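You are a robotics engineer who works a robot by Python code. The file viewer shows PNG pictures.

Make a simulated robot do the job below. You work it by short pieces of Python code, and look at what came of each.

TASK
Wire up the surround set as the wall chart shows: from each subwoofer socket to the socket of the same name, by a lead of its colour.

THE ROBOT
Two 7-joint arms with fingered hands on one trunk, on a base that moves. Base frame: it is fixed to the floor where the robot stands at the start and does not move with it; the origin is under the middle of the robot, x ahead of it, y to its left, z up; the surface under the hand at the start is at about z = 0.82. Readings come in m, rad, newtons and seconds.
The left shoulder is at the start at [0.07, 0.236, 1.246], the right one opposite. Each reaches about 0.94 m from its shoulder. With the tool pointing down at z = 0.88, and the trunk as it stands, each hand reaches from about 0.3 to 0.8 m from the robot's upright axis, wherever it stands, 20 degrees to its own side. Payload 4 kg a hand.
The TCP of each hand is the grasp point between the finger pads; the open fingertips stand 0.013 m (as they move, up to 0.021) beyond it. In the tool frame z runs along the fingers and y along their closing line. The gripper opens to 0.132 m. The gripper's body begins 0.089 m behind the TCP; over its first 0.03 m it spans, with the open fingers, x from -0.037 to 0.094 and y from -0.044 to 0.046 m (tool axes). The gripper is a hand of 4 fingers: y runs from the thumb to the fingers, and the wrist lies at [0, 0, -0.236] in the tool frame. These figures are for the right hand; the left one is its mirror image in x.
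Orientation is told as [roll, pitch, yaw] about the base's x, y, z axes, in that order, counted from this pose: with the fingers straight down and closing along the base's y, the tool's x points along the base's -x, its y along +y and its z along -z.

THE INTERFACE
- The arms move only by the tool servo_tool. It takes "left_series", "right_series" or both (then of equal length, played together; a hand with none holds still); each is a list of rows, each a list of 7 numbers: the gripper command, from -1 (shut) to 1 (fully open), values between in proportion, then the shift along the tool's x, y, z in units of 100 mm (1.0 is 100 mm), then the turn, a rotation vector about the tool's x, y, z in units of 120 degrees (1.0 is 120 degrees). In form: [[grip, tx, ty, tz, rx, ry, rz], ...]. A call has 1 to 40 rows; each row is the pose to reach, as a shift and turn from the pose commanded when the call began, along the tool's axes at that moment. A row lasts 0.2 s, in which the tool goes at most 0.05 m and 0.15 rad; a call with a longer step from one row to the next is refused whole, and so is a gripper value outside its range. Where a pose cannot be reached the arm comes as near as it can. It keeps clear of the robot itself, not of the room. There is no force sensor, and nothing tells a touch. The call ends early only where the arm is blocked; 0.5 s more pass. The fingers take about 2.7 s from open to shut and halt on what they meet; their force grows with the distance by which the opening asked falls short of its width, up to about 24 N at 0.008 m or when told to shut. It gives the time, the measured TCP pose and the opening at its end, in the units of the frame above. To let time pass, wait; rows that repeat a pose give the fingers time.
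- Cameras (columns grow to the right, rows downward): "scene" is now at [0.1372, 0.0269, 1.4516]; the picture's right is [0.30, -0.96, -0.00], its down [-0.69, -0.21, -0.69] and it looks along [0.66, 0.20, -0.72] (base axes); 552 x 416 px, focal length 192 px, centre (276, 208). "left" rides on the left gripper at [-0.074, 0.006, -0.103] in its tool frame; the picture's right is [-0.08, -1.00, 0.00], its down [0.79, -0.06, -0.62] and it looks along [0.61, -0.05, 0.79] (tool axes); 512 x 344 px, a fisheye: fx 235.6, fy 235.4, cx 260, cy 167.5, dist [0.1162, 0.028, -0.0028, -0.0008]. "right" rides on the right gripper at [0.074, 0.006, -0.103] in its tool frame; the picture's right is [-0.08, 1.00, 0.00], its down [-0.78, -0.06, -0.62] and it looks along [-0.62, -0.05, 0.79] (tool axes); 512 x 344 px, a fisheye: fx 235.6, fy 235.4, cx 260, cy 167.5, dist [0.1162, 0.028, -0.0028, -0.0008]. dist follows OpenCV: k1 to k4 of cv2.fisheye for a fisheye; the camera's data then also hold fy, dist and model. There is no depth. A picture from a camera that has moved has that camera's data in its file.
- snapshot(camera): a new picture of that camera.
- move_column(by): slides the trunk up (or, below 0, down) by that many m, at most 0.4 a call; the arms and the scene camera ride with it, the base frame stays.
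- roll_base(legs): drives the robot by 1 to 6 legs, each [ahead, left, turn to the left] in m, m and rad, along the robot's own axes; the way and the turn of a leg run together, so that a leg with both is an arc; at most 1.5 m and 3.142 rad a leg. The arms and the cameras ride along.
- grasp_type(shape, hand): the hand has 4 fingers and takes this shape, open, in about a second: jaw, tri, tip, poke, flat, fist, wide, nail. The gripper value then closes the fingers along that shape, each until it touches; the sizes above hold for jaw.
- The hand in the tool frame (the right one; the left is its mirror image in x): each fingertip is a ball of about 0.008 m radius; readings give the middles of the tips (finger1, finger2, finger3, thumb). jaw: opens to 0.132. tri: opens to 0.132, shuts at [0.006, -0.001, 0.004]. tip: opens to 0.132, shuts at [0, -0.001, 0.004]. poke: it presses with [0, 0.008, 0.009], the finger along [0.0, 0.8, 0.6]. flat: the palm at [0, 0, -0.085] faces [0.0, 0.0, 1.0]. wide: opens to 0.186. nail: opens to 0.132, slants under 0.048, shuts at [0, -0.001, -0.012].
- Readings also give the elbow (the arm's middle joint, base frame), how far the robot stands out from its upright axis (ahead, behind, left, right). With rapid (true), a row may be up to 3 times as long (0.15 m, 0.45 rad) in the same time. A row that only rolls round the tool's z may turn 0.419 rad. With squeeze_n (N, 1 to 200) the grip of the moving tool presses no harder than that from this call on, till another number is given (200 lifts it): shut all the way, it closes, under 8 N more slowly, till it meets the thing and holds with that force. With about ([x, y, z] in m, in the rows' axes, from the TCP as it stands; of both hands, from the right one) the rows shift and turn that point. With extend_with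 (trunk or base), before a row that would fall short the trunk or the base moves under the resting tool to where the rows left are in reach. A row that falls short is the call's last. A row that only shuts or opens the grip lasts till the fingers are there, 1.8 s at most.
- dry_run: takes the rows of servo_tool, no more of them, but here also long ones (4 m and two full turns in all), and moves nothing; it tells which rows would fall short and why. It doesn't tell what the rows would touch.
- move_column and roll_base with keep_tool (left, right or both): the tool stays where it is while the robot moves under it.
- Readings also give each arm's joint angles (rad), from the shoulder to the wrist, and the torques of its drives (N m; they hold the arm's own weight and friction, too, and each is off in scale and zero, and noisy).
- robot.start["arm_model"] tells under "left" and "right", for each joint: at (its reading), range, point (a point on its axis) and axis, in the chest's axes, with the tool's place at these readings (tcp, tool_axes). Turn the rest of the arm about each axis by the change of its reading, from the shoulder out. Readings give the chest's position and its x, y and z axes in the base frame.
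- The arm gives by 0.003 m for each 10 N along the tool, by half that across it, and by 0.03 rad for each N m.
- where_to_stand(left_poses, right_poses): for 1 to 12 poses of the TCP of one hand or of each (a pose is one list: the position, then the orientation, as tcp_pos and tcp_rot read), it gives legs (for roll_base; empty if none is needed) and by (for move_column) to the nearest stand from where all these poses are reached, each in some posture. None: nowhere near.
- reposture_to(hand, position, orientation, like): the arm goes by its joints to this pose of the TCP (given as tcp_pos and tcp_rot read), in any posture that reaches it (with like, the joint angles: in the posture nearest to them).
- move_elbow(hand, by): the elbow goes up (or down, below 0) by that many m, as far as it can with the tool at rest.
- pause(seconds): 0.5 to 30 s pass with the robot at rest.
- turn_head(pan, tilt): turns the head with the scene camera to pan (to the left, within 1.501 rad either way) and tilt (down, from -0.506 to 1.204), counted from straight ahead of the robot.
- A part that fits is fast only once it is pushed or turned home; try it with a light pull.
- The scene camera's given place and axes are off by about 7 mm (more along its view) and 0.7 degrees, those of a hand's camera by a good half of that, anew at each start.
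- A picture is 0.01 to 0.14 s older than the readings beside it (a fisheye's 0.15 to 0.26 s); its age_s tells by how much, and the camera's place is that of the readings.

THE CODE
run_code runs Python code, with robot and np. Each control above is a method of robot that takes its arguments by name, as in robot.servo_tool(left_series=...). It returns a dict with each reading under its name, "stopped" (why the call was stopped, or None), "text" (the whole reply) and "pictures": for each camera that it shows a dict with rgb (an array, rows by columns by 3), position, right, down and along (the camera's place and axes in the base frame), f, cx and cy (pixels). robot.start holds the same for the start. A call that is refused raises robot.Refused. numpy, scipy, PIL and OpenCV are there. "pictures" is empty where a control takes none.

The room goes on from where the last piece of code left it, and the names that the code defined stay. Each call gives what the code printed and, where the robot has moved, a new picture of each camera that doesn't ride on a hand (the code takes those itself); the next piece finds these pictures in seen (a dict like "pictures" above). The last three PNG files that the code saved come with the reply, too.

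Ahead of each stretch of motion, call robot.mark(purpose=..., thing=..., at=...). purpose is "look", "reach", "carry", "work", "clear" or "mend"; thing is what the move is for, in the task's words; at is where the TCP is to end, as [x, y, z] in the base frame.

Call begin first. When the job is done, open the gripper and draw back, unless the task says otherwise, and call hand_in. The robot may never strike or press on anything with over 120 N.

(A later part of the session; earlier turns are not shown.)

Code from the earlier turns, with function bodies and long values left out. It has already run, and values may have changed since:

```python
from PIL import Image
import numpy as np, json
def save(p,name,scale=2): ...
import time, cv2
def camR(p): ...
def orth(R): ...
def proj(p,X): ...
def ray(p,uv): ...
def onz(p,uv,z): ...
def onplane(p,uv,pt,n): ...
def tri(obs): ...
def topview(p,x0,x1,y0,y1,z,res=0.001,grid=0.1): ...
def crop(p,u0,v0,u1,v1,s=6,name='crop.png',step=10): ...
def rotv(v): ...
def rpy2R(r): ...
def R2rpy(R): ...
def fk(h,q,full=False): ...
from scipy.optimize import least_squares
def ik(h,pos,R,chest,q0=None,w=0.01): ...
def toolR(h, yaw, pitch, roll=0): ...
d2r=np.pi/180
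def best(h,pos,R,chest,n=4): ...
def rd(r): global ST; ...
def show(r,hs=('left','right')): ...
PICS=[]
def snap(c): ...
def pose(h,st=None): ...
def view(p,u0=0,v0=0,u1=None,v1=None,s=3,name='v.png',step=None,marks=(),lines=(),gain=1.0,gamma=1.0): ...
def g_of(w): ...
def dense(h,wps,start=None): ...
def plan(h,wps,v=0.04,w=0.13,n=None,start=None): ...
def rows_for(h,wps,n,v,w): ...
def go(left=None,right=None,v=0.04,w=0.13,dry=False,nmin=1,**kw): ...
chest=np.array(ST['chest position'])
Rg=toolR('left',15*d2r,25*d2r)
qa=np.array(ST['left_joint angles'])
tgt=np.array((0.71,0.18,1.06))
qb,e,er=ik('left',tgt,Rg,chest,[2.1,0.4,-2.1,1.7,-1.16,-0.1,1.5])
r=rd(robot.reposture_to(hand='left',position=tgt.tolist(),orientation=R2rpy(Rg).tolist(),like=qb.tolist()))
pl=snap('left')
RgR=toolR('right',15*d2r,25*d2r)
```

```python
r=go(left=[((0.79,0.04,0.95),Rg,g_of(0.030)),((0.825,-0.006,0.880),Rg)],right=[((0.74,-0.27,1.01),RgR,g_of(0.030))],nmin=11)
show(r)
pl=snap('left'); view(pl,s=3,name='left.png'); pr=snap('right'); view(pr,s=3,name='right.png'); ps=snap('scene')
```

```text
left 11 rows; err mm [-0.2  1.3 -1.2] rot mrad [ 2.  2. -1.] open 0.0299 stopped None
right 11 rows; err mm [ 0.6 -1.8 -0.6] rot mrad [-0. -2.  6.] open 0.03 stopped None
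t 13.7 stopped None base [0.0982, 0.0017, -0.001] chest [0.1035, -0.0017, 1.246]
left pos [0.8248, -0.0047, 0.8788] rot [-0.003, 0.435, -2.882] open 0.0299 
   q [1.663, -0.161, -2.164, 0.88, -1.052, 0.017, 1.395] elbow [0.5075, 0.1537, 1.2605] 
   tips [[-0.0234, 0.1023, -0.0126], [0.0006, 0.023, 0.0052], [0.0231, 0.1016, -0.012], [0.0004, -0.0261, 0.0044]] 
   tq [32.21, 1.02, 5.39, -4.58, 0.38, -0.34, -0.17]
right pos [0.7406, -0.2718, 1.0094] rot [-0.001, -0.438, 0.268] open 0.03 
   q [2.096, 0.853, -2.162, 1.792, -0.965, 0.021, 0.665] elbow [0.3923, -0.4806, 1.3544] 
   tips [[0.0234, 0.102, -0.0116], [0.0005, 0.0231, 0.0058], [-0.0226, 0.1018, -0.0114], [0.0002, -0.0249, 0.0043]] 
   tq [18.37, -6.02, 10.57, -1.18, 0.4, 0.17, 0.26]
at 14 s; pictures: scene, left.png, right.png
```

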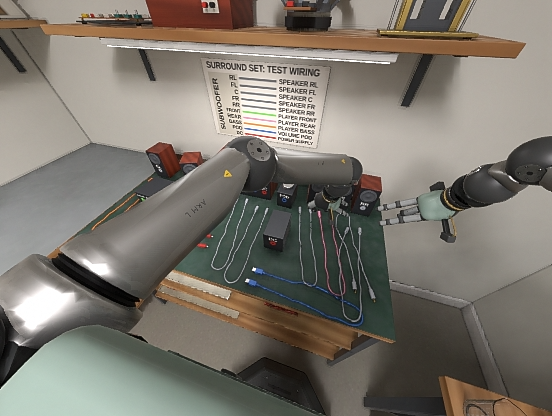

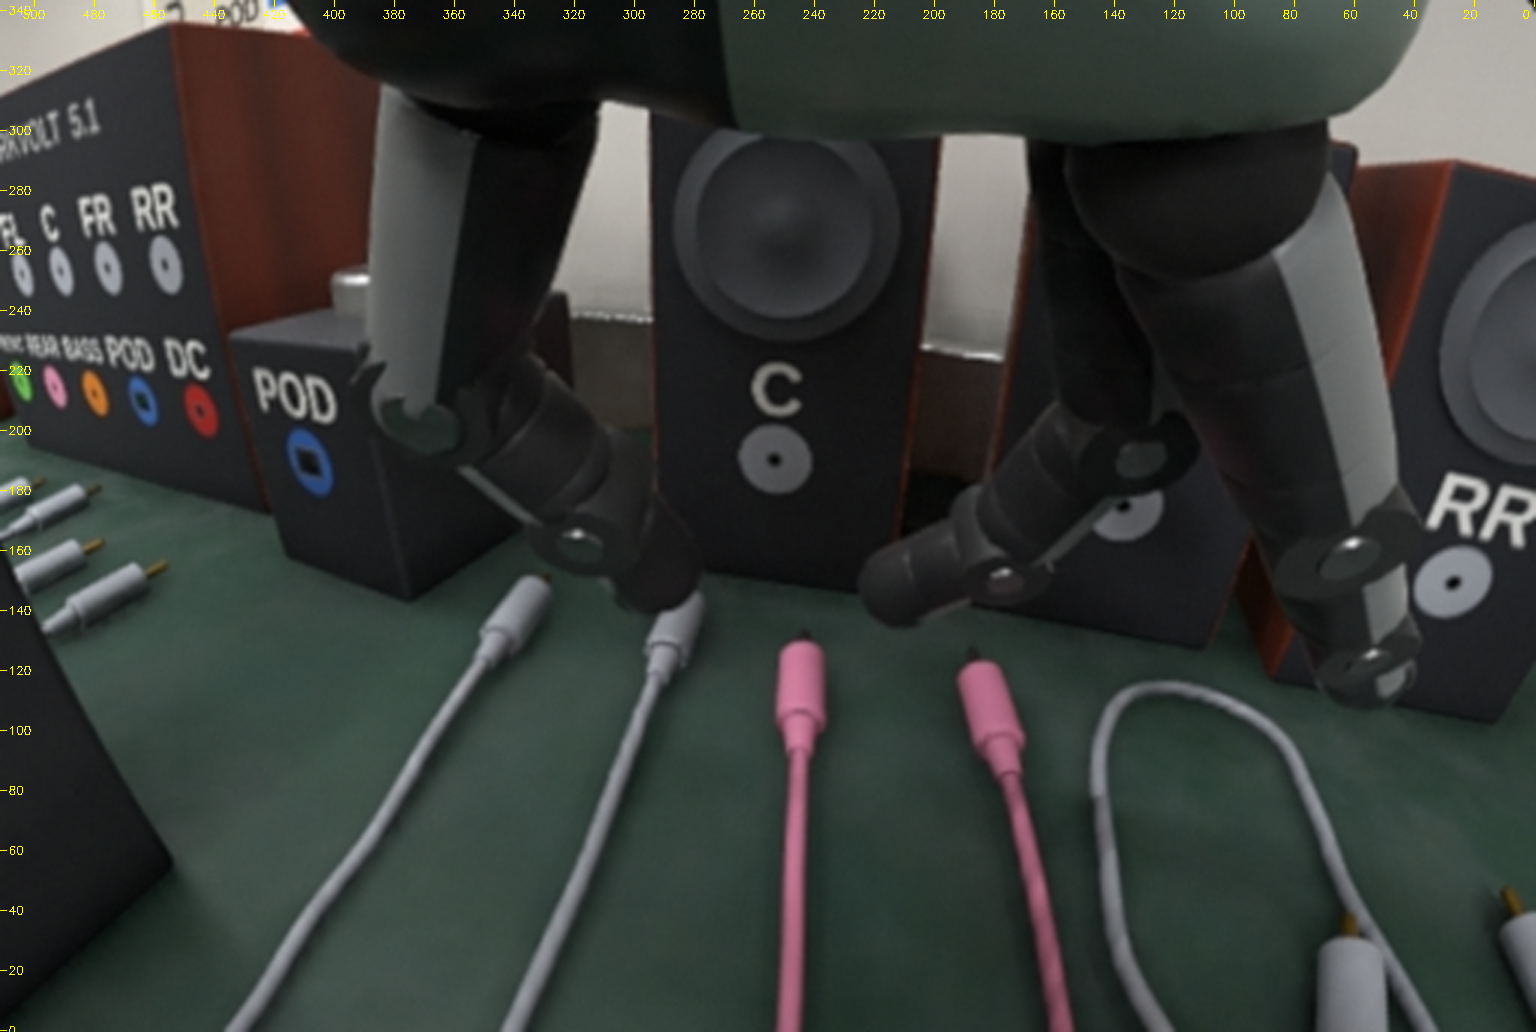

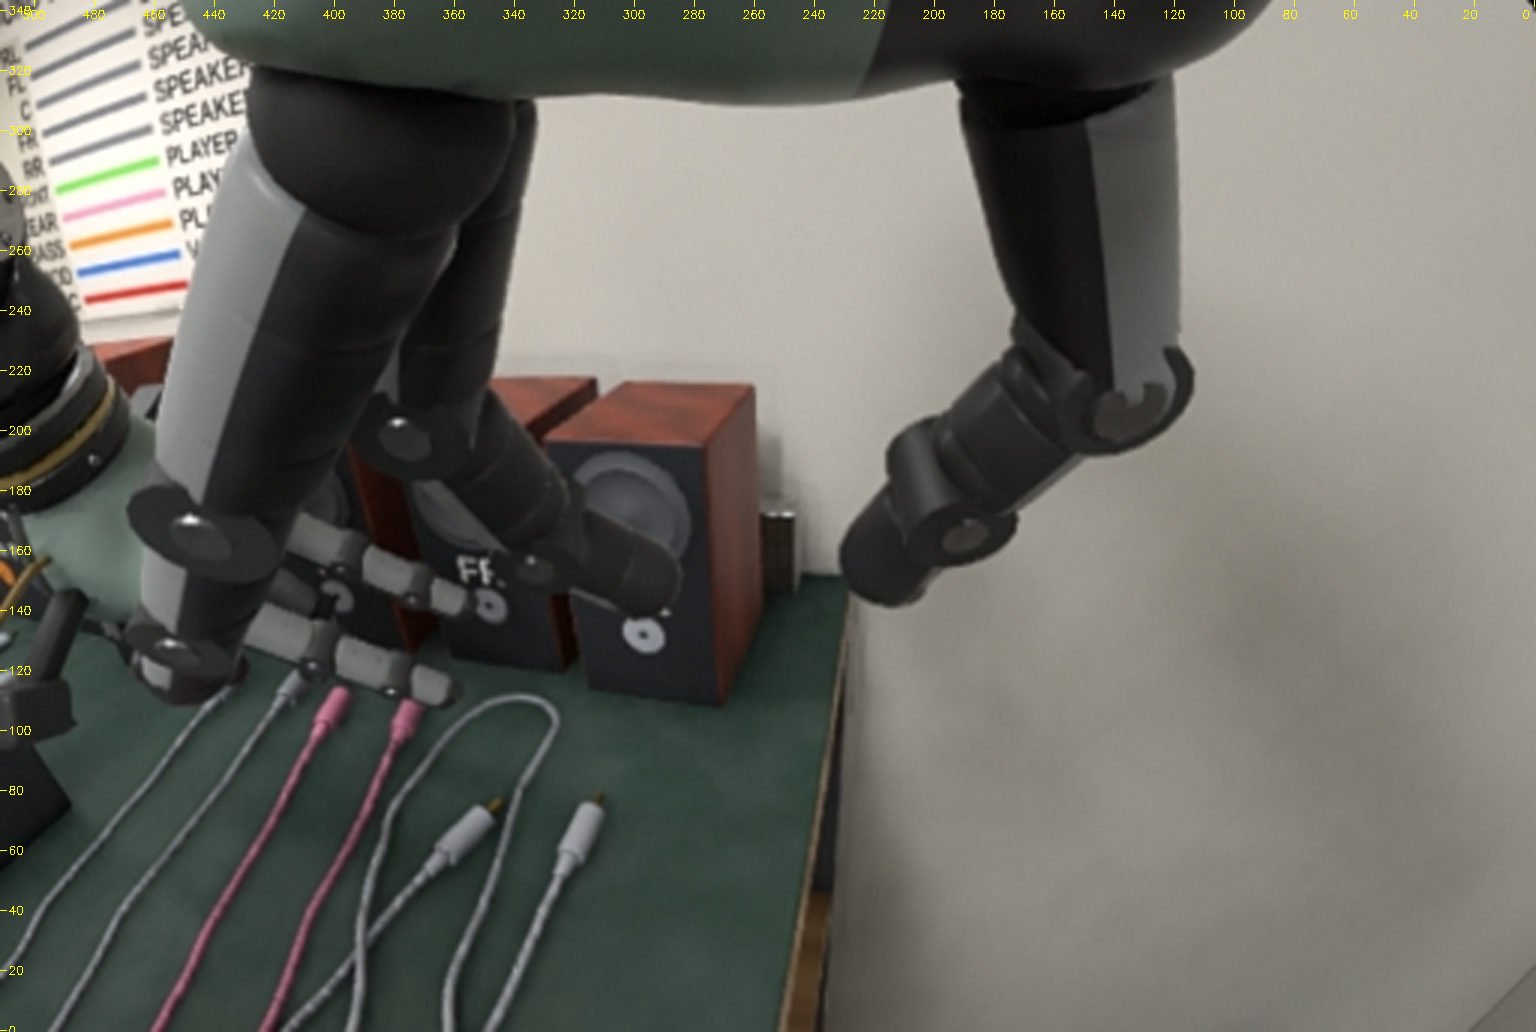

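```python
from scipy.ndimage import map_coordinates, gaussian_filter1d
DEL={c:np.zeros(6) for c in('left','right','scene')}   # mount correction in camera axes (t, rotvec)
PDEL={}
def cal(p,d=None,pd=None):
    d=DEL[p['cam']] if d is None else d
    pd=PDEL.get(p['id'],np.zeros(6)) if pd is None else pd
    R=orth(camR(p)); q=dict(p); q['position']=p['position']+R@d[:3]+pd[:3]; R2=rotv(pd[3:])@R@rotv(d[3:])
    q['right'],q['down'],q['along']=R2[:,0],R2[:,1],R2[:,2]; return q
def samp(img,uv):
    uv=np.asarray(uv); sh=uv.shape[:-1]; u=uv[...,0].ravel(); v=uv[...,1].ravel()
    if img.ndim==2: return map_coordinates(img,[v,u],order=3,mode='nearest').reshape(sh)
    return np.stack([map_coordinates(img[...,k].astype(float),[v,u],order=3,mode='nearest') for k in range(3)],-1).reshape(sh+(3,))
def faceaxes(yaw):
    n=np.array([np.cos(yaw),np.sin(yaw),0]); return n,np.array([-n[1],n[0],0]),np.array([0,0,1.])
RING=0.0105
def ringfit(p,X0,yaw,uv0=None,r0=None,dbg=None,arc=None):
    q=cal(p); n,e1,e2=faceaxes(yaw); X0=np.array(X0,float); r=r0 or RING
    X=X0 if uv0 is None else onplane(q,uv0,X0,n)
    img=p['rgb'].astype(float).max(2)
    an=np.linspace(0,2*np.pi,72,endpoint=False)
    if arc is not None: an=np.linspace(arc[0]*d2r,arc[1]*d2r,60)
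    D=np.cos(an)[:,None]*e1+np.sin(an)[:,None]*e2
    pxmm=np.linalg.norm(X-q['position'])/p['f']
    for it in range(4):
        wd=max(0.0035 if it<2 else 0.002,1.8*pxmm); rr=np.linspace(max(r-wd,0.004),r+wd,41)
        I=samp(img,proj(q,(X+D[:,None,:]*rr[None,:,None]).reshape(-1,3)).reshape(len(an),-1,2))
        G=-np.gradient(gaussian_filter1d(I,1.5,axis=1),axis=1); k=G[:,1:-1].argmax(1)+1; ii=np.arange(len(an))
        a,b,c=G[ii,k-1],G[ii,k],G[ii,k+1]; kk=k+np.clip(0.5*(a-c)/np.minimum(a-2*b+c,-1e-9),-1,1)
        re=np.interp(kk,np.arange(41),rr); ok=(b>0.4*np.percentile(b,75))&(k>1)&(k<39)
        pts=np.stack([np.cos(an),np.sin(an)],1)*re[:,None]
        s=least_squares(lambda x:np.r_[(np.linalg.norm(pts[ok]-x[:2],axis=1)-x[2])/pxmm,(x[2]-(r0 or RING))/0.002*0.3],[0,0,r],loss='cauchy',f_scale=0.25)
        Xo=X; X=X+s.x[0]*e1+s.x[1]*e2; r=s.x[2]
    res=s.fun[:-1]; uv=proj(q,X)[0]
    if dbg is not None: dbg+= [proj(q,X+r*(np.cos(np.linspace(0,2*np.pi,40))[:,None]*e1+np.sin(np.linspace(0,2*np.pi,40))[:,None]*e2))]
    return uv,r,int((np.abs(res)<0.4).sum()),r/np.linalg.norm(X-q['position'])
CL={6:{'sFRONT':(369.5,137.5),'sREAR':(349,130.5),'sBASS':(326.5,124),'sPOD':(302,116.5),'sDC':(274.5,109),'sC':(330.5,153),'sFR':(304,146.5),'sRR':(274.5,139.5),'POD':(216,83),'C':(127.5,89),'FR':(69,81.5),'RR':(15,68),'FL':(428.5,148.5)},
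7:{'C':(253.2,190.5),'RR':(27.2,149.5),'POD':(408.2,189.8),'sDC':(444.8,206.5),'sPOD':(463.8,209.8),'sBASS':(479.8,212.5),'sREAR':(493.2,214.8),'sRR':(456.5,255.5),'sFR':(475.5,254.2),'sC':(491.2,253.2)},
8:{'RR':(297.2,131.8),'FR':(349.2,141.5)},
2:{'RR':(247.7,190.3),'FR':(283.8,191.3),'C':(322.2,186.5),'sFRONT':(466.6,167.2),'sREAR':(453,168),'sRL':(479.2,181),'sFL':(465.2,182),'sC':(450.5,183.5),'DC':(387.5,78),'FL':(507.5,158)},
5:{'RR':(243,161.3),'FR':(283.2,162.8),'C':(326,157.2)},
0:{'RR':(362,192.7),'FR':(341,187.8),'C':(319.3,184.6),'sFRONT':(234,172.3),'sREAR':(242.7,174),'sBASS':(252,175.8),'sPOD':(261.3,177.6),'sDC':(270.5,179.6),'sRL':(232.4,162.3),'sFL':(241.5,164),'sC':(251,165.8),'sFR':(260.6,167.5),'sRR':(270.5,169.4),'DC':(280,222.7),'FL':(205,169.6),'POD':(289.4,186.3)}}
names=sorted({k for c in CL.values() for k in c})
SK={};YAW={k:0. for k in names}; YAW.update({'FL':18*d2r,'C':-5*d2r})
for k in names:
    X,res=tri([(PICS[i],c[k]) for i,c in CL.items() if k in c]); SK[k]=X; print(k,X.round(4),[r.tolist() for r in res])
```

```text
C [0.9036 0.0252 0.8618] [[4.7, -2.6], [9.9, -1.6], [0.6, -0.3], [0.1, -0.1], [3.8, -1.3]]
DC [0.6288 0.1604 0.8288] [[0.9, 0.7], [0.3, 0.5]]
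FL [0.8818 0.6741 0.8261] [[2.0, -2.2], [-0.9, 1.1], [0.0, -0.7]]
FR [ 0.9122 -0.0759  0.8619] [[4.8, -2.4], [1.8, -2.2], [1.3, -0.4], [1.2, -0.4], [3.7, -1.7]]
POD [0.8568 0.1655 0.855 ] [[8.2, -1.2], [4.3, -4.6], [3.2, -1.5]]
RR [ 0.899  -0.172   0.8647] [[3.1, -2.4], [3.2, -0.2], [3.3, -1.9], [1.1, -0.3], [1.1, -0.2], [4.0, -1.3]]
sBASS [0.8859 0.3766 0.8514] [[6.8, -0.3], [0.1, -4.4], [2.4, -1.5]]
sC [0.8833 0.3744 0.9143] [[6.9, -1.3], [1.0, -5.0], [0.4, 0.8], [2.6, -1.6]]
sDC [0.883  0.2716 0.8527] [[7.9, -0.6], [1.7, -4.5], [3.0, -1.6]]
sFL [0.9022 0.4519 0.8903] [[-0.2, -0.4], [-0.0, -0.2]]
sFR [0.8834 0.3229 0.9152] [[7.5, -0.7], [1.4, -4.6], [2.8, -1.7]]
sFRONT [0.911  0.5074 0.8236] [[4.3, -2.4], [-1.7, 1.4], [0.5, -0.7]]
sPOD [0.8847 0.324  0.8519] [[7.0, -0.3], [0.8, -4.5], [2.6, -1.5]]
sREAR [0.8856 0.4293 0.8502] [[6.6, -0.5], [0.2, -5.0], [0.3, 1.0], [2.4, -1.3]]
sRL [0.9006 0.5028 0.8926] [[-0.3, -0.6], [-0.1, -0.4]]
sRR [0.8814 0.27   0.9162] [[7.8, -1.0], [2.6, -4.6], [3.0, -1.7]]
at 14 s; pictures: none, as the robot has not moved
```

```python
OBS={}   # (pic, name) -> (uv, sigma)
for i,c in CL.items():
    for k,uv in c.items():
        if PICS[i]['cam']=='scene' or i in(2,): 
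            OBS[(i,k)]=(np.array(uv),0.4); continue
        try:
            u2,r,n,ang=ringfit(PICS[i],SK[k],YAW[k],uv0=uv); print(i,k,(u2-uv).round(2),round(r*1000,2),n)
            OBS[(i,k)]=(u2,0.2) if n>35 and np.abs(u2-uv).max()<1.5 else (np.array(uv),0.5)
        except Exception as e: print(i,k,e); OBS[(i,k)]=(np.array(uv),0.5)
OBS[(7,'FR')]=(np.array((137.2,174.8)),0.5)
TIPOBS=[]  # (pic, tip index, uv, sigma)
def tipworld(p,j):
    h=p['cam']; P_,R_=pose(h,p['st']); return P_+R_@np.array(p['st'][h+'_fingertips'][j])
from scipy.sparse import lil_matrix
def BA(verbose=True,extra=None):
    nm=sorted({k for (_,k) in OBS}); ids=sorted({i for (i,_) in OBS}); cams=['left','right','scene']
    x0=np.r_[np.concatenate([DEL[c] for c in cams]),np.concatenate([SK[k] for k in nm]),np.concatenate([PDEL.get(i,np.zeros(6)) for i in ids])]
    o1=18; o2=o1+3*len(nm); ix={k:j for j,k in enumerate(nm)}; byp={i:[k for (j,k) in OBS if j==i] for i in ids}
    def unpack(x): return {c:x[6*j:6*j+6] for j,c in enumerate(cams)},x[o1:o2].reshape(-1,3),{i:x[o2+6*j:o2+6*j+6] for j,i in enumerate(ids)}
    UV={i:np.array([OBS[(i,k)][0] for k in byp[i]]) for i in ids}; SG={i:np.array([OBS[(i,k)][1] for k in byp[i]])[:,None] for i in ids}
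    def f(x):
        D,X,PD=unpack(x); r=[]
        for i in ids:
            q=cal(PICS[i],D[PICS[i]['cam']],PD[i]); r.append(((proj(q,X[[ix[k] for k in byp[i]]])-UV[i])/SG[i]).ravel())
            r.append(PD[i]/np.array([.0004]*3+[.001]*3))
        for i,j,uv,sg in TIPOBS:
            q=cal(PICS[i],D[PICS[i]['cam']],np.zeros(6)); r.append((proj(q,tipworld(PICS[i],j))[0]-uv)/sg)
        for c in cams: r.append(D[c]/(np.array([.004]*3+[.008]*3)*(1.8 if c=='scene' else 1)))
        r.append(((X-np.array([SK[k] for k in nm]))/0.2).ravel())
        if extra: r.append(extra({k:X[ix[k]] for k in nm}))
        return np.concatenate(r)
    s=least_squares(f,x0,loss='soft_l1',f_scale=1.5,x_scale=0.001,max_nfev=30)
    D,X,PD=unpack(s.x); DEL.update({c:D[c].copy() for c in cams}); PDEL.update({i:PD[i].copy() for i in ids}); SK.update({k:X[ix[k]].copy() for k in nm})
    C=np.linalg.pinv(s.jac.T@s.jac); sd=np.sqrt(np.diag(C))
    if verbose:
        print('cost',round(s.cost,1),'n',len(s.fun))
        for j,c in enumerate(cams): print(c,(DEL[c]*1000).round(1),'+-',(sd[6*j:6*j+6]*1000).round(1))
        for k in nm: print(k,SK[k].round(4),'+-',(sd[o1+3*ix[k]:o1+3*ix[k]+3]*1000).round(1))
        for i in ids:
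            e=proj(cal(PICS[i]),np.array([SK[k] for k in byp[i]]))-UV[i]
            if verbose>1 or np.abs(e).max()>1: print('pic',i,'rms',np.sqrt((e**2).mean()).round(2),'worst',byp[i][np.abs(e).max(1).argmax()],np.abs(e).max().round(2),'pd',(PDEL[i]*1000).round(1))
    return s
BA(2)
def circ3(X,r,q):
    d=X-q['position']; d/=np.linalg.norm(d); a=np.cross(d,[0,0,1.]); a/=np.linalg.norm(a); b=np.cross(d,a); t=np.linspace(0,2*np.pi,40)[:,None]
    return proj(q,X+r*(np.cos(t)*a+np.sin(t)*b))
for i,n in((7,'c1.png'),(8,'c2.png')):
    q=cal(PICS[i]); view(PICS[i],170,110,350,200,8,n,lines=[circ3(tipworld(PICS[i],j),0.008,q) for j in (1,3)],gamma=0.6)
```

```text
6 sFRONT [-0.16 -0.69] 12.58 72
6 sREAR [ 0.22 -0.07] 11.54 72
6 sBASS [ 0.35 -0.4 ] 11.5 72
6 sPOD [ 0.1  -0.21] 11.58 68
6 sDC [ 0.37 -0.27] 11.55 72
6 sC [ 0.06 -0.64] 11.4 72
6 sFR [ 0.25 -0.55] 11.5 72
6 sRR [ 0.26 -0.6 ] 11.43 72
6 POD [ 0.43 -0.67] 11.41 64
6 C [ 0.21 -0.39] 10.4 56
6 FR [-0.2  -0.24] 11.06 70
6 RR [ 0.38 -0.44] 11.1 72
6 FL [-0.22 -0.39] 12.83 63
7 C [-0.36 -0.06] 10.7 46
7 RR [-0.01 -0.25] 10.78 72
7 POD [ 0.05 -0.52] 10.88 60
7 sDC [-0.26  0.09] 11.53 69
7 sPOD [-0.03 -0.04] 11.69 55
7 sBASS [-0.02 -0.15] 11.82 71
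7 sREAR [-0.06 -0.29] 11.94 67
7 sRR [-0.25 -0.32] 11.42 72
7 sFR [-0.06 -0.06] 11.51 72
7 sC [-0.13 -0.12] 11.54 72
8 RR [-0.24  0.17] 10.8 63
8 FR [-0.95  0.12] 10.78 59
5 RR [-0.33 -0.1 ] 10.8 62
5 FR [-0.02 -0.08] 11.15 70
5 C [ 0.05 -0.1 ] 11.12 42
cost 25.0 n 212
left [15.8  1.6  2.8  1.2  3.6 -2.2] +- [5.5 3.1 2.8 4.7 4.  3.3]
right [  6.8  -6.8   4.4 -15.9   5.3   1. ] +- [5.3 3.9 3.2 6.  3.3 4.6]
scene [ 9.2 -1.2 -5.9  7.9  0.3 -5.9] +- [7.9 5.9 4.3 6.8 7.4 5. ]
C [0.9095 0.0344 0.8608] +- [2.9 5.5 3.2]
DC [0.6222 0.1505 0.8544] +- [4.  5.8 5.5]
FL [0.8648 0.6554 0.8466] +- [ 7.1 12.2  7.2]
FR [ 0.9187 -0.0694  0.8609] +- [2.7 5.5 3.3]
POD [0.8531 0.1719 0.8603] +- [3.1 5.5 3.2]
RR [ 0.9073 -0.1661  0.8608] +- [2.8 5.4 3.2]
sBASS [0.8774 0.3755 0.8599] +- [3.5 5.6 3.6]
sC [0.8768 0.375  0.9204] +- [3.4 5.6 3.5]
sDC [0.8769 0.2743 0.8603] +- [3.3 5.5 3.4]
sFL [0.8869 0.4361 0.9115] +- [6.2 8.1 5.8]
sFR [0.8769 0.325  0.9205] +- [3.3 5.5 3.4]
sFRONT [0.8903 0.4911 0.8476] +- [7.2 9.  7. ]
sPOD [0.8773 0.325  0.86  ] +- [3.4 5.5 3.5]
sREAR [0.8774 0.4259 0.8598] +- [3.7 5.6 3.7]
sRL [0.887  0.4872 0.9126] +- [6.3 8.6 5.9]
sRR [0.8767 0.2744 0.9206] +- [3.2 5.5 3.4]
pic 0 rms 0.28 worst sREAR 0.75 pd [ 0.  -0.   0.   0.  -0.1  0. ]
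pic 2 rms 0.2 worst sFRONT 0.52 pd [-0.   0.  -0.1  0.1  0.2 -0.1]
pic 5 rms 0.08 worst RR 0.14 pd [ 0.3  0.   0.2  0.1 -1.4  0.1]
pic 6 rms 0.06 worst C 0.12 pd [ 0.   0.3 -0.1  0.9  0.   0.7]
pic 7 rms 0.09 worst FR 0.31 pd [ 0.  -0.3  0.1 -0.9  0.  -0.6]
pic 8 rms 0.04 worst RR 0.06 pd [-0.1 -0.1 -0.2 -0.3  0.6  0.1]
at 14 s; pictures: c1.png, c2.png
```

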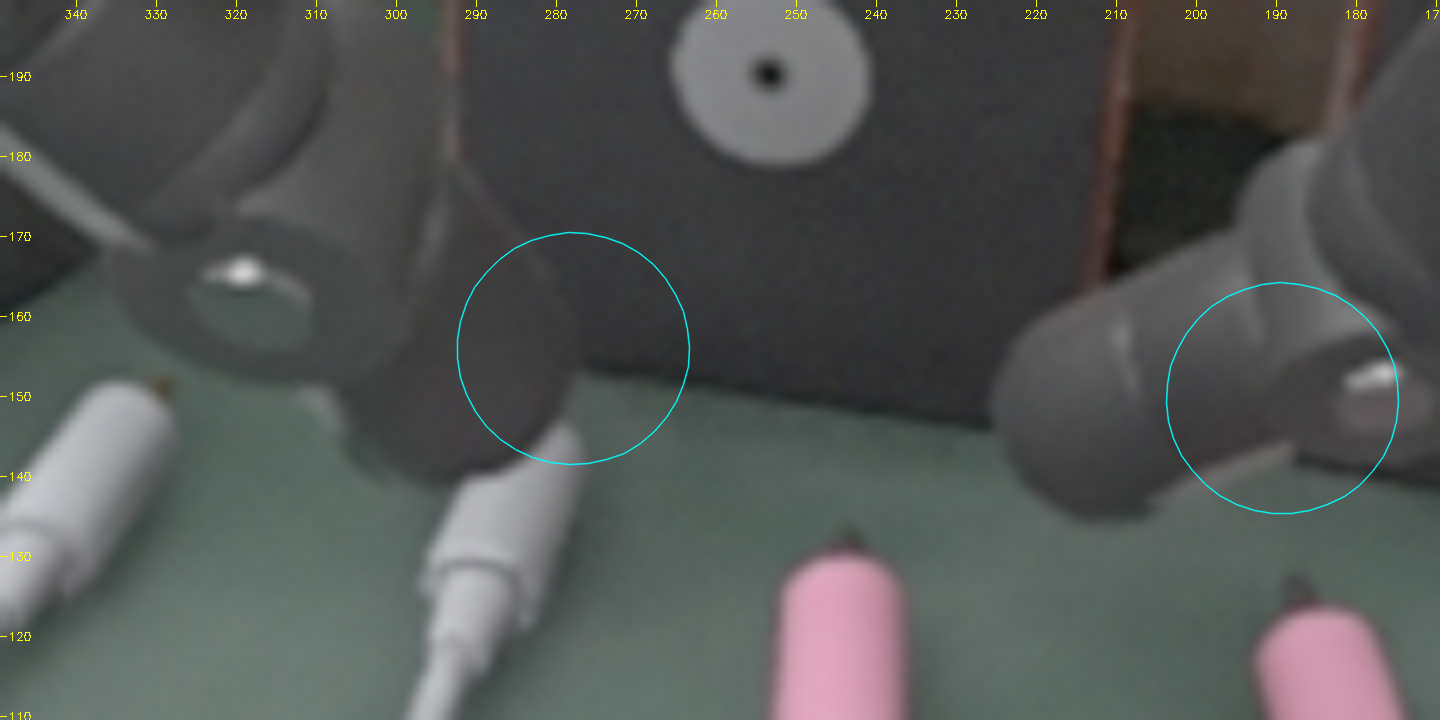

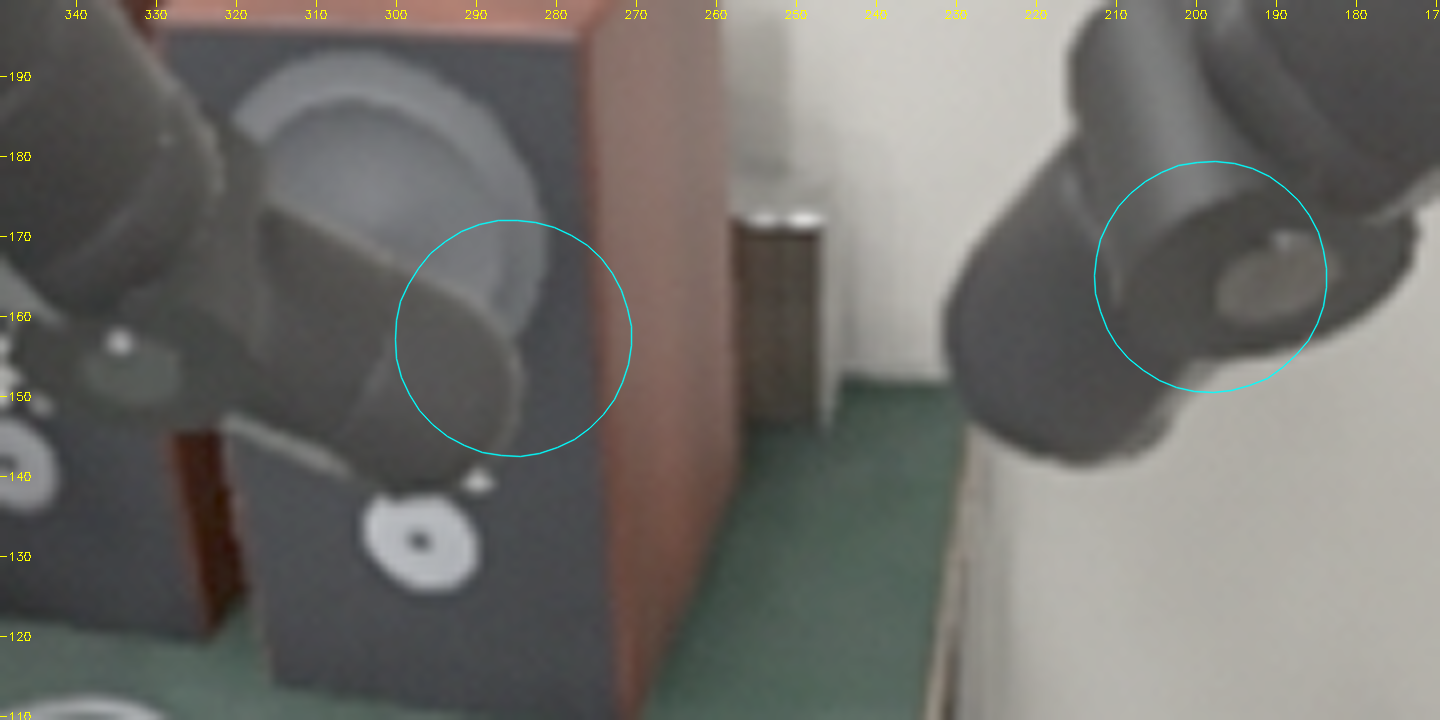

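```python
TIPOBS[:]=[(7,3,np.array((295.5,156.5)),1.2),(7,1,np.array((210.8,149)),1.2),(8,1,np.array((298.8,151.5)),1.2),(8,3,np.array((213.5,159)),1.2)]
LOW=['sFRONT','sREAR','sBASS','sPOD','sDC']; UP=['sRL','sFL','sC','sFR','sRR']
def extra(X):
    r=[]
    for row in (LOW,UP):
        for a,b,c in zip(row[:-2],row[1:-1],row[2:]): r+=list((X[a]-2*X[b]+X[c])/0.0002)
    for a,b in zip(LOW,UP): r+=list((X[a]-X[b])[:2]/0.0002)
    r+=[(X[UP[0]][2]-X[UP[4]][2])/0.0002]
    low=[k for k in X if k not in UP and not k.startswith('_')]
    zm=np.mean([X[k][2] for k in low]); r+=[(X[k][2]-zm)/0.0006 for k in low]
    return np.array(r)
BA(2,extra)
for i,n in((7,'c1.png'),):
    q=cal(PICS[i]); view(PICS[i],160,70,300,170,10,n,lines=[circ3(tipworld(PICS[i],j),0.008 if j==1 else 0.010,q) for j in (1,3)],gamma=0.7)
view(PICS[6],70,10,190,80,12,'c2.png'); view(PICS[7],420,120,512,190,12,'c3.png')
```

```text
cost 15.0 n 260
left [ 4.1  2.5 -3.2  3.9  8.9 -3.1] +- [0.7 0.6 1.5 2.9 3.3 1.9]
right [ -0.7  -3.4  -0.5 -12.8   0.6  -2.8] +- [0.6 0.7 1.8 2.7 2.1 3.2]
scene [ 9.4 -0.9 -1.9  8.2 12.1 -5.7] +- [5.4 5.4 3.  5.9 5.6 3.8]
C [0.9072 0.0235 0.8647] +- [1.5 0.8 1.1]
DC [0.6176 0.1377 0.8645] +- [1.5 1.3 1.2]
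FL [0.8468 0.6169 0.8646] +- [2.7 2.3 1.2]
FR [ 0.9169 -0.0799  0.8646] +- [1.5 0.8 1.1]
POD [0.8503 0.1602 0.8645] +- [1.4 0.8 1. ]
RR [ 0.9059 -0.1762  0.8646] +- [1.7 0.8 1. ]
sBASS [0.8728 0.3622 0.8646] +- [1.8 1.1 1.1]
sC [0.8728 0.3622 0.9246] +- [1.8 1.1 1. ]
sDC [0.8733 0.2621 0.8646] +- [1.6 0.9 1.1]
sFL [0.8726 0.4123 0.9246] +- [2.  1.2 1. ]
sFR [0.873  0.3122 0.9247] +- [1.7 1.  1. ]
sFRONT [0.8724 0.4623 0.8646] +- [2.1 1.4 1.1]
sPOD [0.8731 0.3121 0.8646] +- [1.7 1.  1.1]
sREAR [0.8726 0.4123 0.8646] +- [2.  1.2 1.1]
sRL [0.8725 0.4623 0.9246] +- [2.1 1.4 1. ]
sRR [0.8732 0.2621 0.9247] +- [1.6 0.9 1. ]
pic 0 rms 0.12 worst RR 0.37 pd [ 0.  -0.   0.  -0.  -0.1 -0. ]
pic 2 rms 0.14 worst FL 0.27 pd [-0.1  0.   0.1  0.3  0.3  0.2]
pic 5 rms 0.17 worst RR 0.29 pd [ 0.3 -0.1  0.1 -0.3 -1.3 -0.3]
pic 6 rms 0.06 worst C 0.13 pd [ 0.1  0.  -0.3  0.3  0.1  0.1]
pic 7 rms 0.08 worst FR 0.19 pd [-0.2  0.2  0.4 -0.2 -0.1  0.2]
pic 8 rms 0.06 worst RR 0.09 pd [-0.1 -0.1 -0.2 -0.3  0.6 -0. ]
at 14 s; pictures: c1.png, c2.png, c3.png
```

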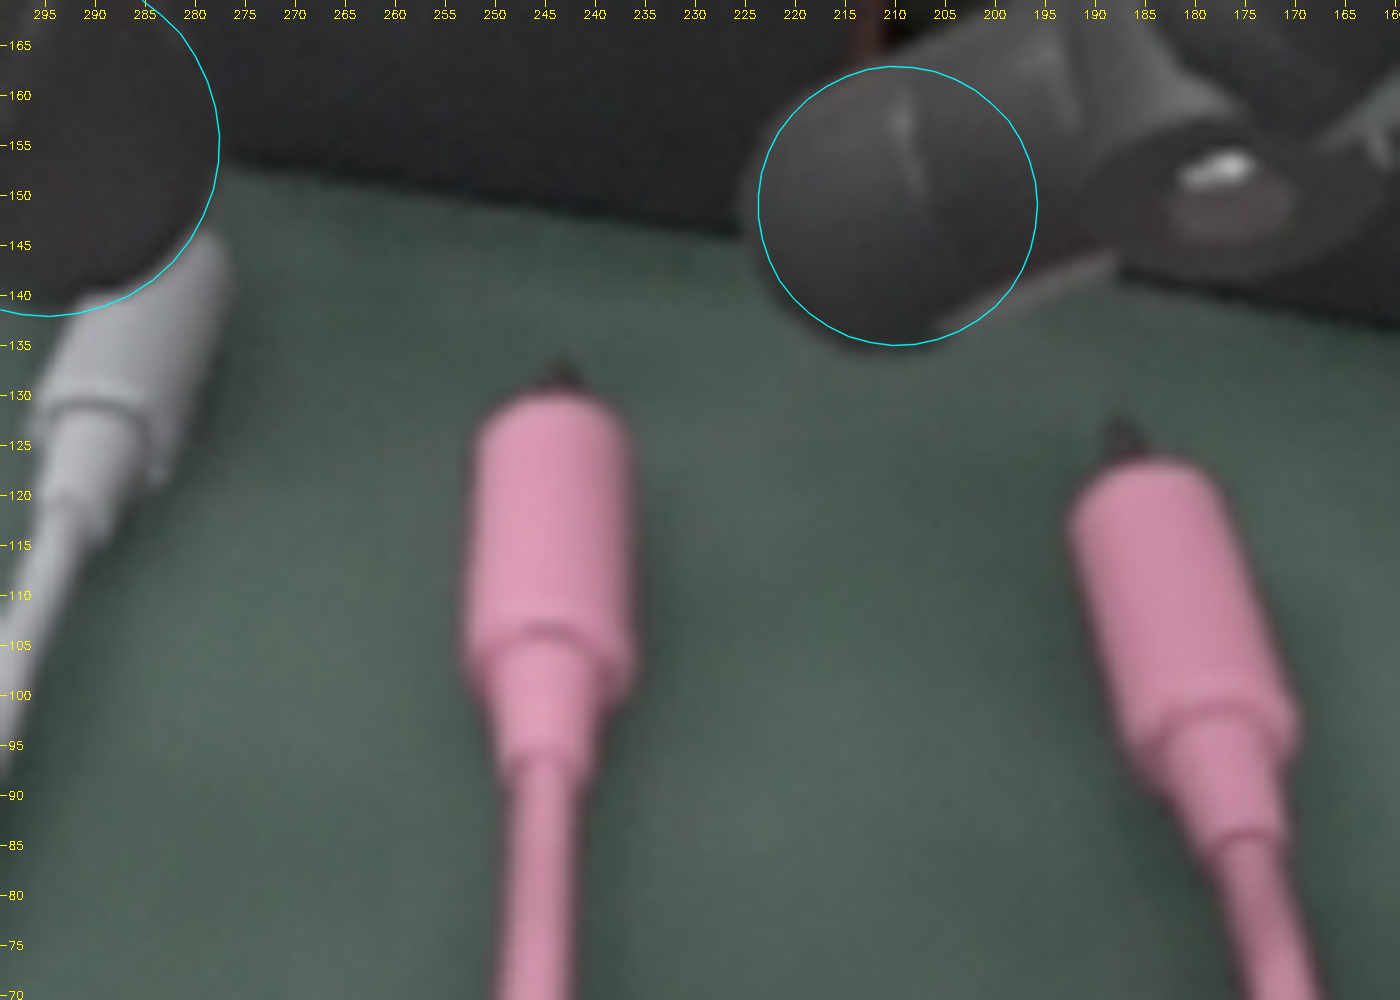

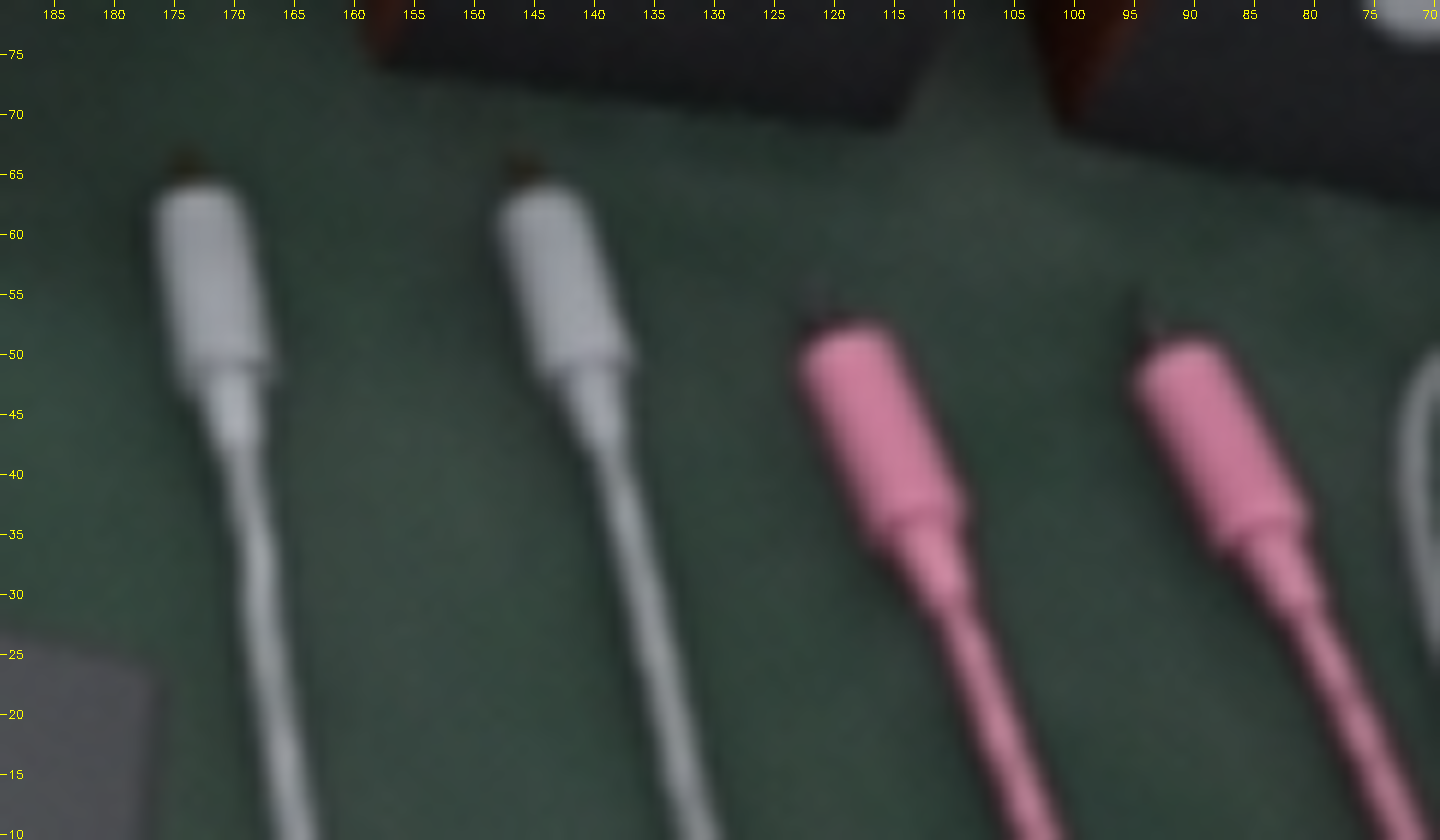

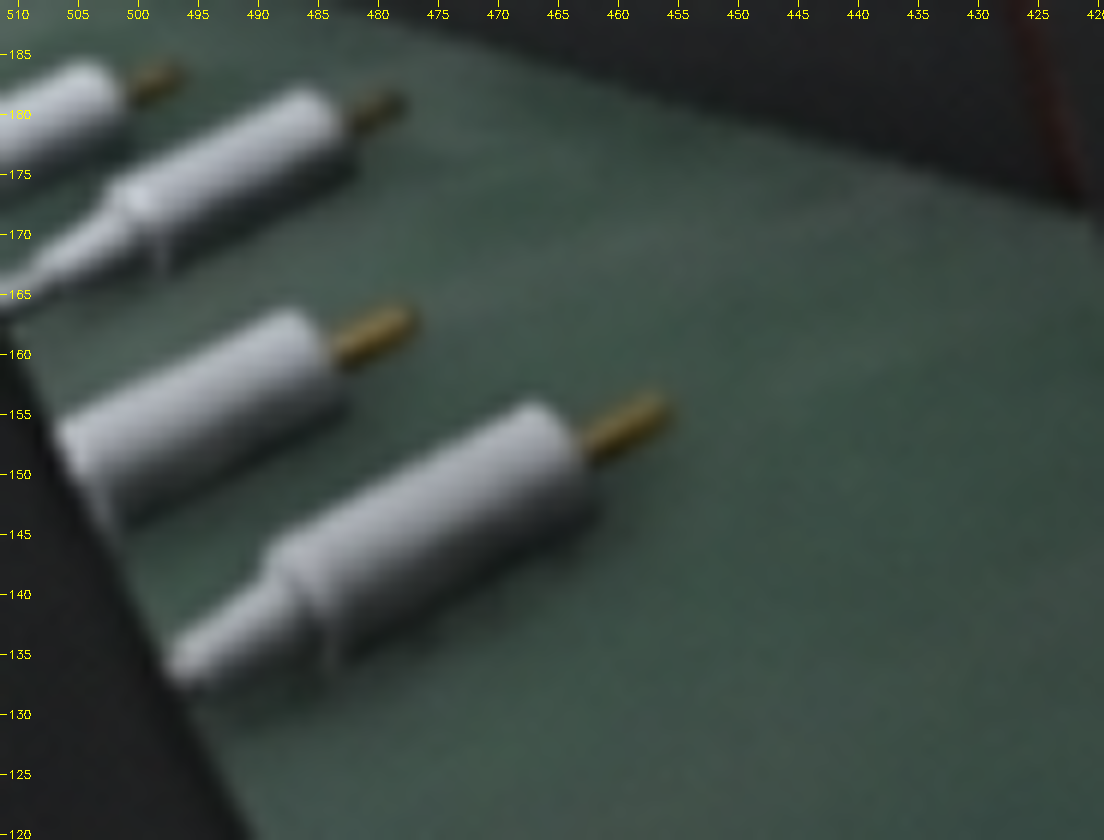

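```python
DIM={'R':0.0058,'L':0.026,'r1':0.0038,'r2':0.0028,'l1':0.011,'r0':0.00175,'l0':0.012}
def axdir(yaw,pit): return np.array([np.cos(pit)*np.cos(yaw),np.cos(pit)*np.sin(yaw),np.sin(pit)])
def plugpts(q,A,d,D):
    # contour samples (3D point, 3D outward step, kind)
    v=q['position']-(A-d*D['L']/2); vp=v-(v@d)*d; dist=np.linalg.norm(vp); a=vp/dist; b=np.cross(d,a)
    behind=(v@d)<0; out=[]
    def rim(c,r,t): return c+r*(np.cos(t)*a+np.sin(t)*b)
    t0=np.arccos(min(D['R']/dist,1))
    for sg in(-1,1):
        for s in np.linspace(0.08,0.92,12): X=rim(A-d*D['L']*s,D['R'],sg*t0); out.append((X,X+sg*b*1e-4,0,s))
        for s in np.linspace(0.55,0.9,4):
            r=D['r1']+(D['r2']-D['r1'])*s; X=rim(A-d*(D['L']+D['l1']*s),r,sg*np.pi/2); out.append((X,X+sg*b*1e-4,3,s))
    cf,cr=(A,A-d*D['L']) if behind else (A-d*D['L'],A)
    for t in np.linspace(-1.2,1.2,15): out.append((rim(cf,D['R'],t),rim(cf,D['R']+1e-4,t)+(d if behind else -d)*1e-4*np.cos(t),1,t))
    if behind:
        for t in np.linspace(-0.9,0.9,9): out.append((rim(cr,D['r1'],t),rim(cr,D['r1']+1e-4,t),2,t))
        for t in np.linspace(-0.7,0.7,5): c=A-d*(D['L']+D['l1']); out.append((rim(c,D['r2']*0.9,t),rim(c,D['r2']*0.9+1e-4,t),4,t))
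    return out
def plugoutline(q,A,d,D):
    e1=np.cross(d,[0,0,1.]); e1/=np.linalg.norm(e1); e2=np.cross(e1,d); t=np.linspace(0,2*np.pi,33)[:,None]; C=np.cos(t)*e1+np.sin(t)*e2; L=[]
    for (s0,r0),(s1,r1) in (((0,D['R']),(-D['L'],D['R'])),((-D['L'],D['r1']),(-D['L']-D['l1'],D['r2'])),((0,D['r0']),(D['l0'],D['r0']))):
        pts=np.r_[proj(q,A+d*s0+C*r0),proj(q,A+d*s1+C*r1)].astype(np.float32); hl=cv2.convexHull(pts)[:,0]; L.append(np.r_[hl,hl[:1]])
    return L
def chan(p,col):
    f=p['rgb'].astype(float)
    if col in('pink','red','orange'): return f[...,0]-0.3*f[...,1]
    if col=='green': return f[...,1]-0.3*f[...,2]
    if col=='blue': return f[...,2]-0.3*f[...,0]
    return f.mean(2)
def edges(p,A,d,D,col,wd,kinds=(0,1,2,3),skip=None):
    q=cal(p); pts=plugpts(q,A,d,D); img=chan(p,col)
    U=proj(q,np.array([x[0] for x in pts])); N=proj(q,np.array([x[1] for x in pts]))-U; N/=np.linalg.norm(N,axis=1)[:,None]
    ss=np.linspace(-wd,wd,int(wd*8)+1); I=samp(img,U[:,None,:]+N[:,None,:]*ss[None,:,None]); res=[]
    for j,x in enumerate(pts):
        if x[2] not in kinds or (skip and skip(x[2],x[3])): continue
        if x[2] in(2,4): g=np.gradient(np.gradient(gaussian_filter1d(I[j],2.5,mode='nearest')))*16; thr=1.5
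        else: g=-np.gradient(gaussian_filter1d(I[j],1.0,mode='nearest'))*4; thr=6
        k=g[1:-1].argmax()+1
        if g[k]<thr or k<=1 or k>=len(ss)-2: continue
        a,b,c=g[k-1:k+2]; s=ss[k]+np.clip(0.5*(a-c)/min(a-2*b+c,-1e-9),-1,1)*(ss[1]-ss[0])
        res.append((j,U[j]+N[j]*s,N[j]))
    return res
def plugfit(pics,A,yaw,pit,col,D=None,free=(),prior=None,kinds=(0,1,2,3),skip=None,wds=(4,3,2,1.5),frames=None):
    D=dict(D or DIM); x=np.r_[A,yaw,pit,[D[k] for k in free]]
    def un(x,i=0):
        DD=dict(D); DD.update(zip(free,x[5:])); A_,d_=x[:3],axdir(x[3],x[4])
        if frames: A_=frames[i][0]+frames[i][1]@A_; d_=frames[i][1]@d_
        return A_,d_,DD
    for wd in wds:
        E=[edges(p,*un(x,i),col,wd,kinds,skip) for i,p in enumerate(pics)]; Q=[cal(p) for p in pics]
        def f(x):
            r=[]
            for i,(q,e) in enumerate(zip(Q,E)):
                if not e: continue
                pts=plugpts(q,*un(x,i)); U=proj(q,np.array([pts[j][0] for j,_,_ in e]))
                r.append(((U-np.array([a[1] for a in e]))*np.array([a[2] for a in e])).sum(1)/0.3)
            return np.concatenate(r)
        def g(x):
            r=f(x); r=np.sign(r)*np.sqrt(np.log1p(r*r/2)*2)
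            return np.r_[r,prior(x) if prior else []]
        s=least_squares(g,x,x_scale=np.r_[[1e-3]*3,0.03,0.03,[1e-3]*len(free)]); x=s.x
    r=f(x)*0.3; sd=np.sqrt(np.diag(np.linalg.pinv(s.jac.T@s.jac)))
    print('fit A',x[:3].round(4),'yaw %.1f pit %.1f'%(x[3]/d2r,x[4]/d2r),dict(zip(free,(x[5:]*1000).round(2))),'n',len(r),'med',np.median(np.abs(r)).round(2),'out',int((np.abs(r)>0.8).sum()),'sd',(sd[:3]*1000).round(2),(sd[3:5]/d2r).round(1))
    return x,un,E
def showfit(pics,x,un,E,name='fit.png',s=8,half=45):
    ims=[]
    for i,(p,e) in enumerate(zip(pics,E)):
        A,d,D=un(x,i); q=cal(p); c=proj(q,A-d*0.013)[0]; u0=int(np.clip(c[0]-half,0,512-2*half)); v0=int(np.clip(c[1]-half,0,344-2*half))
        ims.append(view(p,u0,v0,u0+2*half,v0+2*half,s,None,lines=plugoutline(q,A,d,D),gamma=0.75))
        for _,uv,_ in e: cv2.circle(ims[-1],(int(round(2*half*s-(uv[0]-u0+0.5)*s)),int(round(2*half*s-(uv[1]-v0+0.5)*s))),2,(255,255,0),-1)
    Image.fromarray(np.concatenate(ims,1)).save(name)
ZT=0.8196
A0=onz(cal(PICS[7]),(244.3,124.5),ZT+0.006); print(A0)
pp=[PICS[7],PICS[6],PICS[8]]
x,un,E=plugfit(pp,A0,15*d2r,0,'pink',free=('R','L','r1','r2'),prior=lambda x:[x[4]/0.02]); showfit(pp,x,un,E,'c1.png',6,40); xl=x
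A0=onz(cal(PICS[7]),(184.5,117.5),ZT+0.006)
x,un,E=plugfit(pp,A0,16*d2r,0,'pink',free=('R','L','r1','r2'),prior=lambda x:[x[4]/0.02]); showfit(pp,x,un,E,'c2.png',6,40); xr=x
A0=onz(cal(PICS[7]),(464.5,150.5),ZT+0.006); pp=[PICS[7],PICS[6],PICS[5]]
x,un,E=plugfit(pp,A0,0,0,'grey',free=('R','L','r1','r2'),prior=lambda x:[x[4]/0.02]); showfit(pp,x,un,E,'c3.png',8,30)
for i,uv in ((7,(276.3,153.2)),(7,(374,143.7)),(7,(415.5,158.5)),(6,(158,73.8)),(6,(114.7,68.7))): print(onz(cal(PICS[i]),uv,ZT).round(4))
```

```text
[0.86619908 0.00087821 0.8256    ]
fit A [8.646e-01 3.000e-04 8.266e-01] yaw 15.3 pit 0.2 {'R': np.float64(5.68), 'L': np.float64(25.9), 'r1': np.float64(3.8), 'r2': np.float64(2.71)} n 165 med 0.17 out 11 sd [0.16 0.07 0.15] [0.2 0.4]
fit A [ 0.8732 -0.0472  0.826 ] yaw 15.7 pit 0.0 {'R': np.float64(5.89), 'L': np.float64(26.6), 'r1': np.float64(4.73), 'r2': np.float64(1.89)} n 151 med 0.13 out 5 sd [0.18 0.07 0.16] [0.2 0.4]
fit A [0.8126 0.2268 0.8273] yaw 3.0 pit 0.1 {'R': np.float64(4.61), 'L': np.float64(26.57), 'r1': np.float64(4.23), 'r2': np.float64(1.48)} n 161 med 0.26 out 22 sd [0.12 0.19 0.19] [0.5 0.5]
[0.908  0.047  0.8196]
[0.8532 0.1287 0.8196]
[0.856  0.197  0.8196]
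[0.9054 0.0611 0.8196]
[ 0.9147 -0.0165  0.8196]
at 14 s; pictures: c1.png, c2.png, c3.png
```

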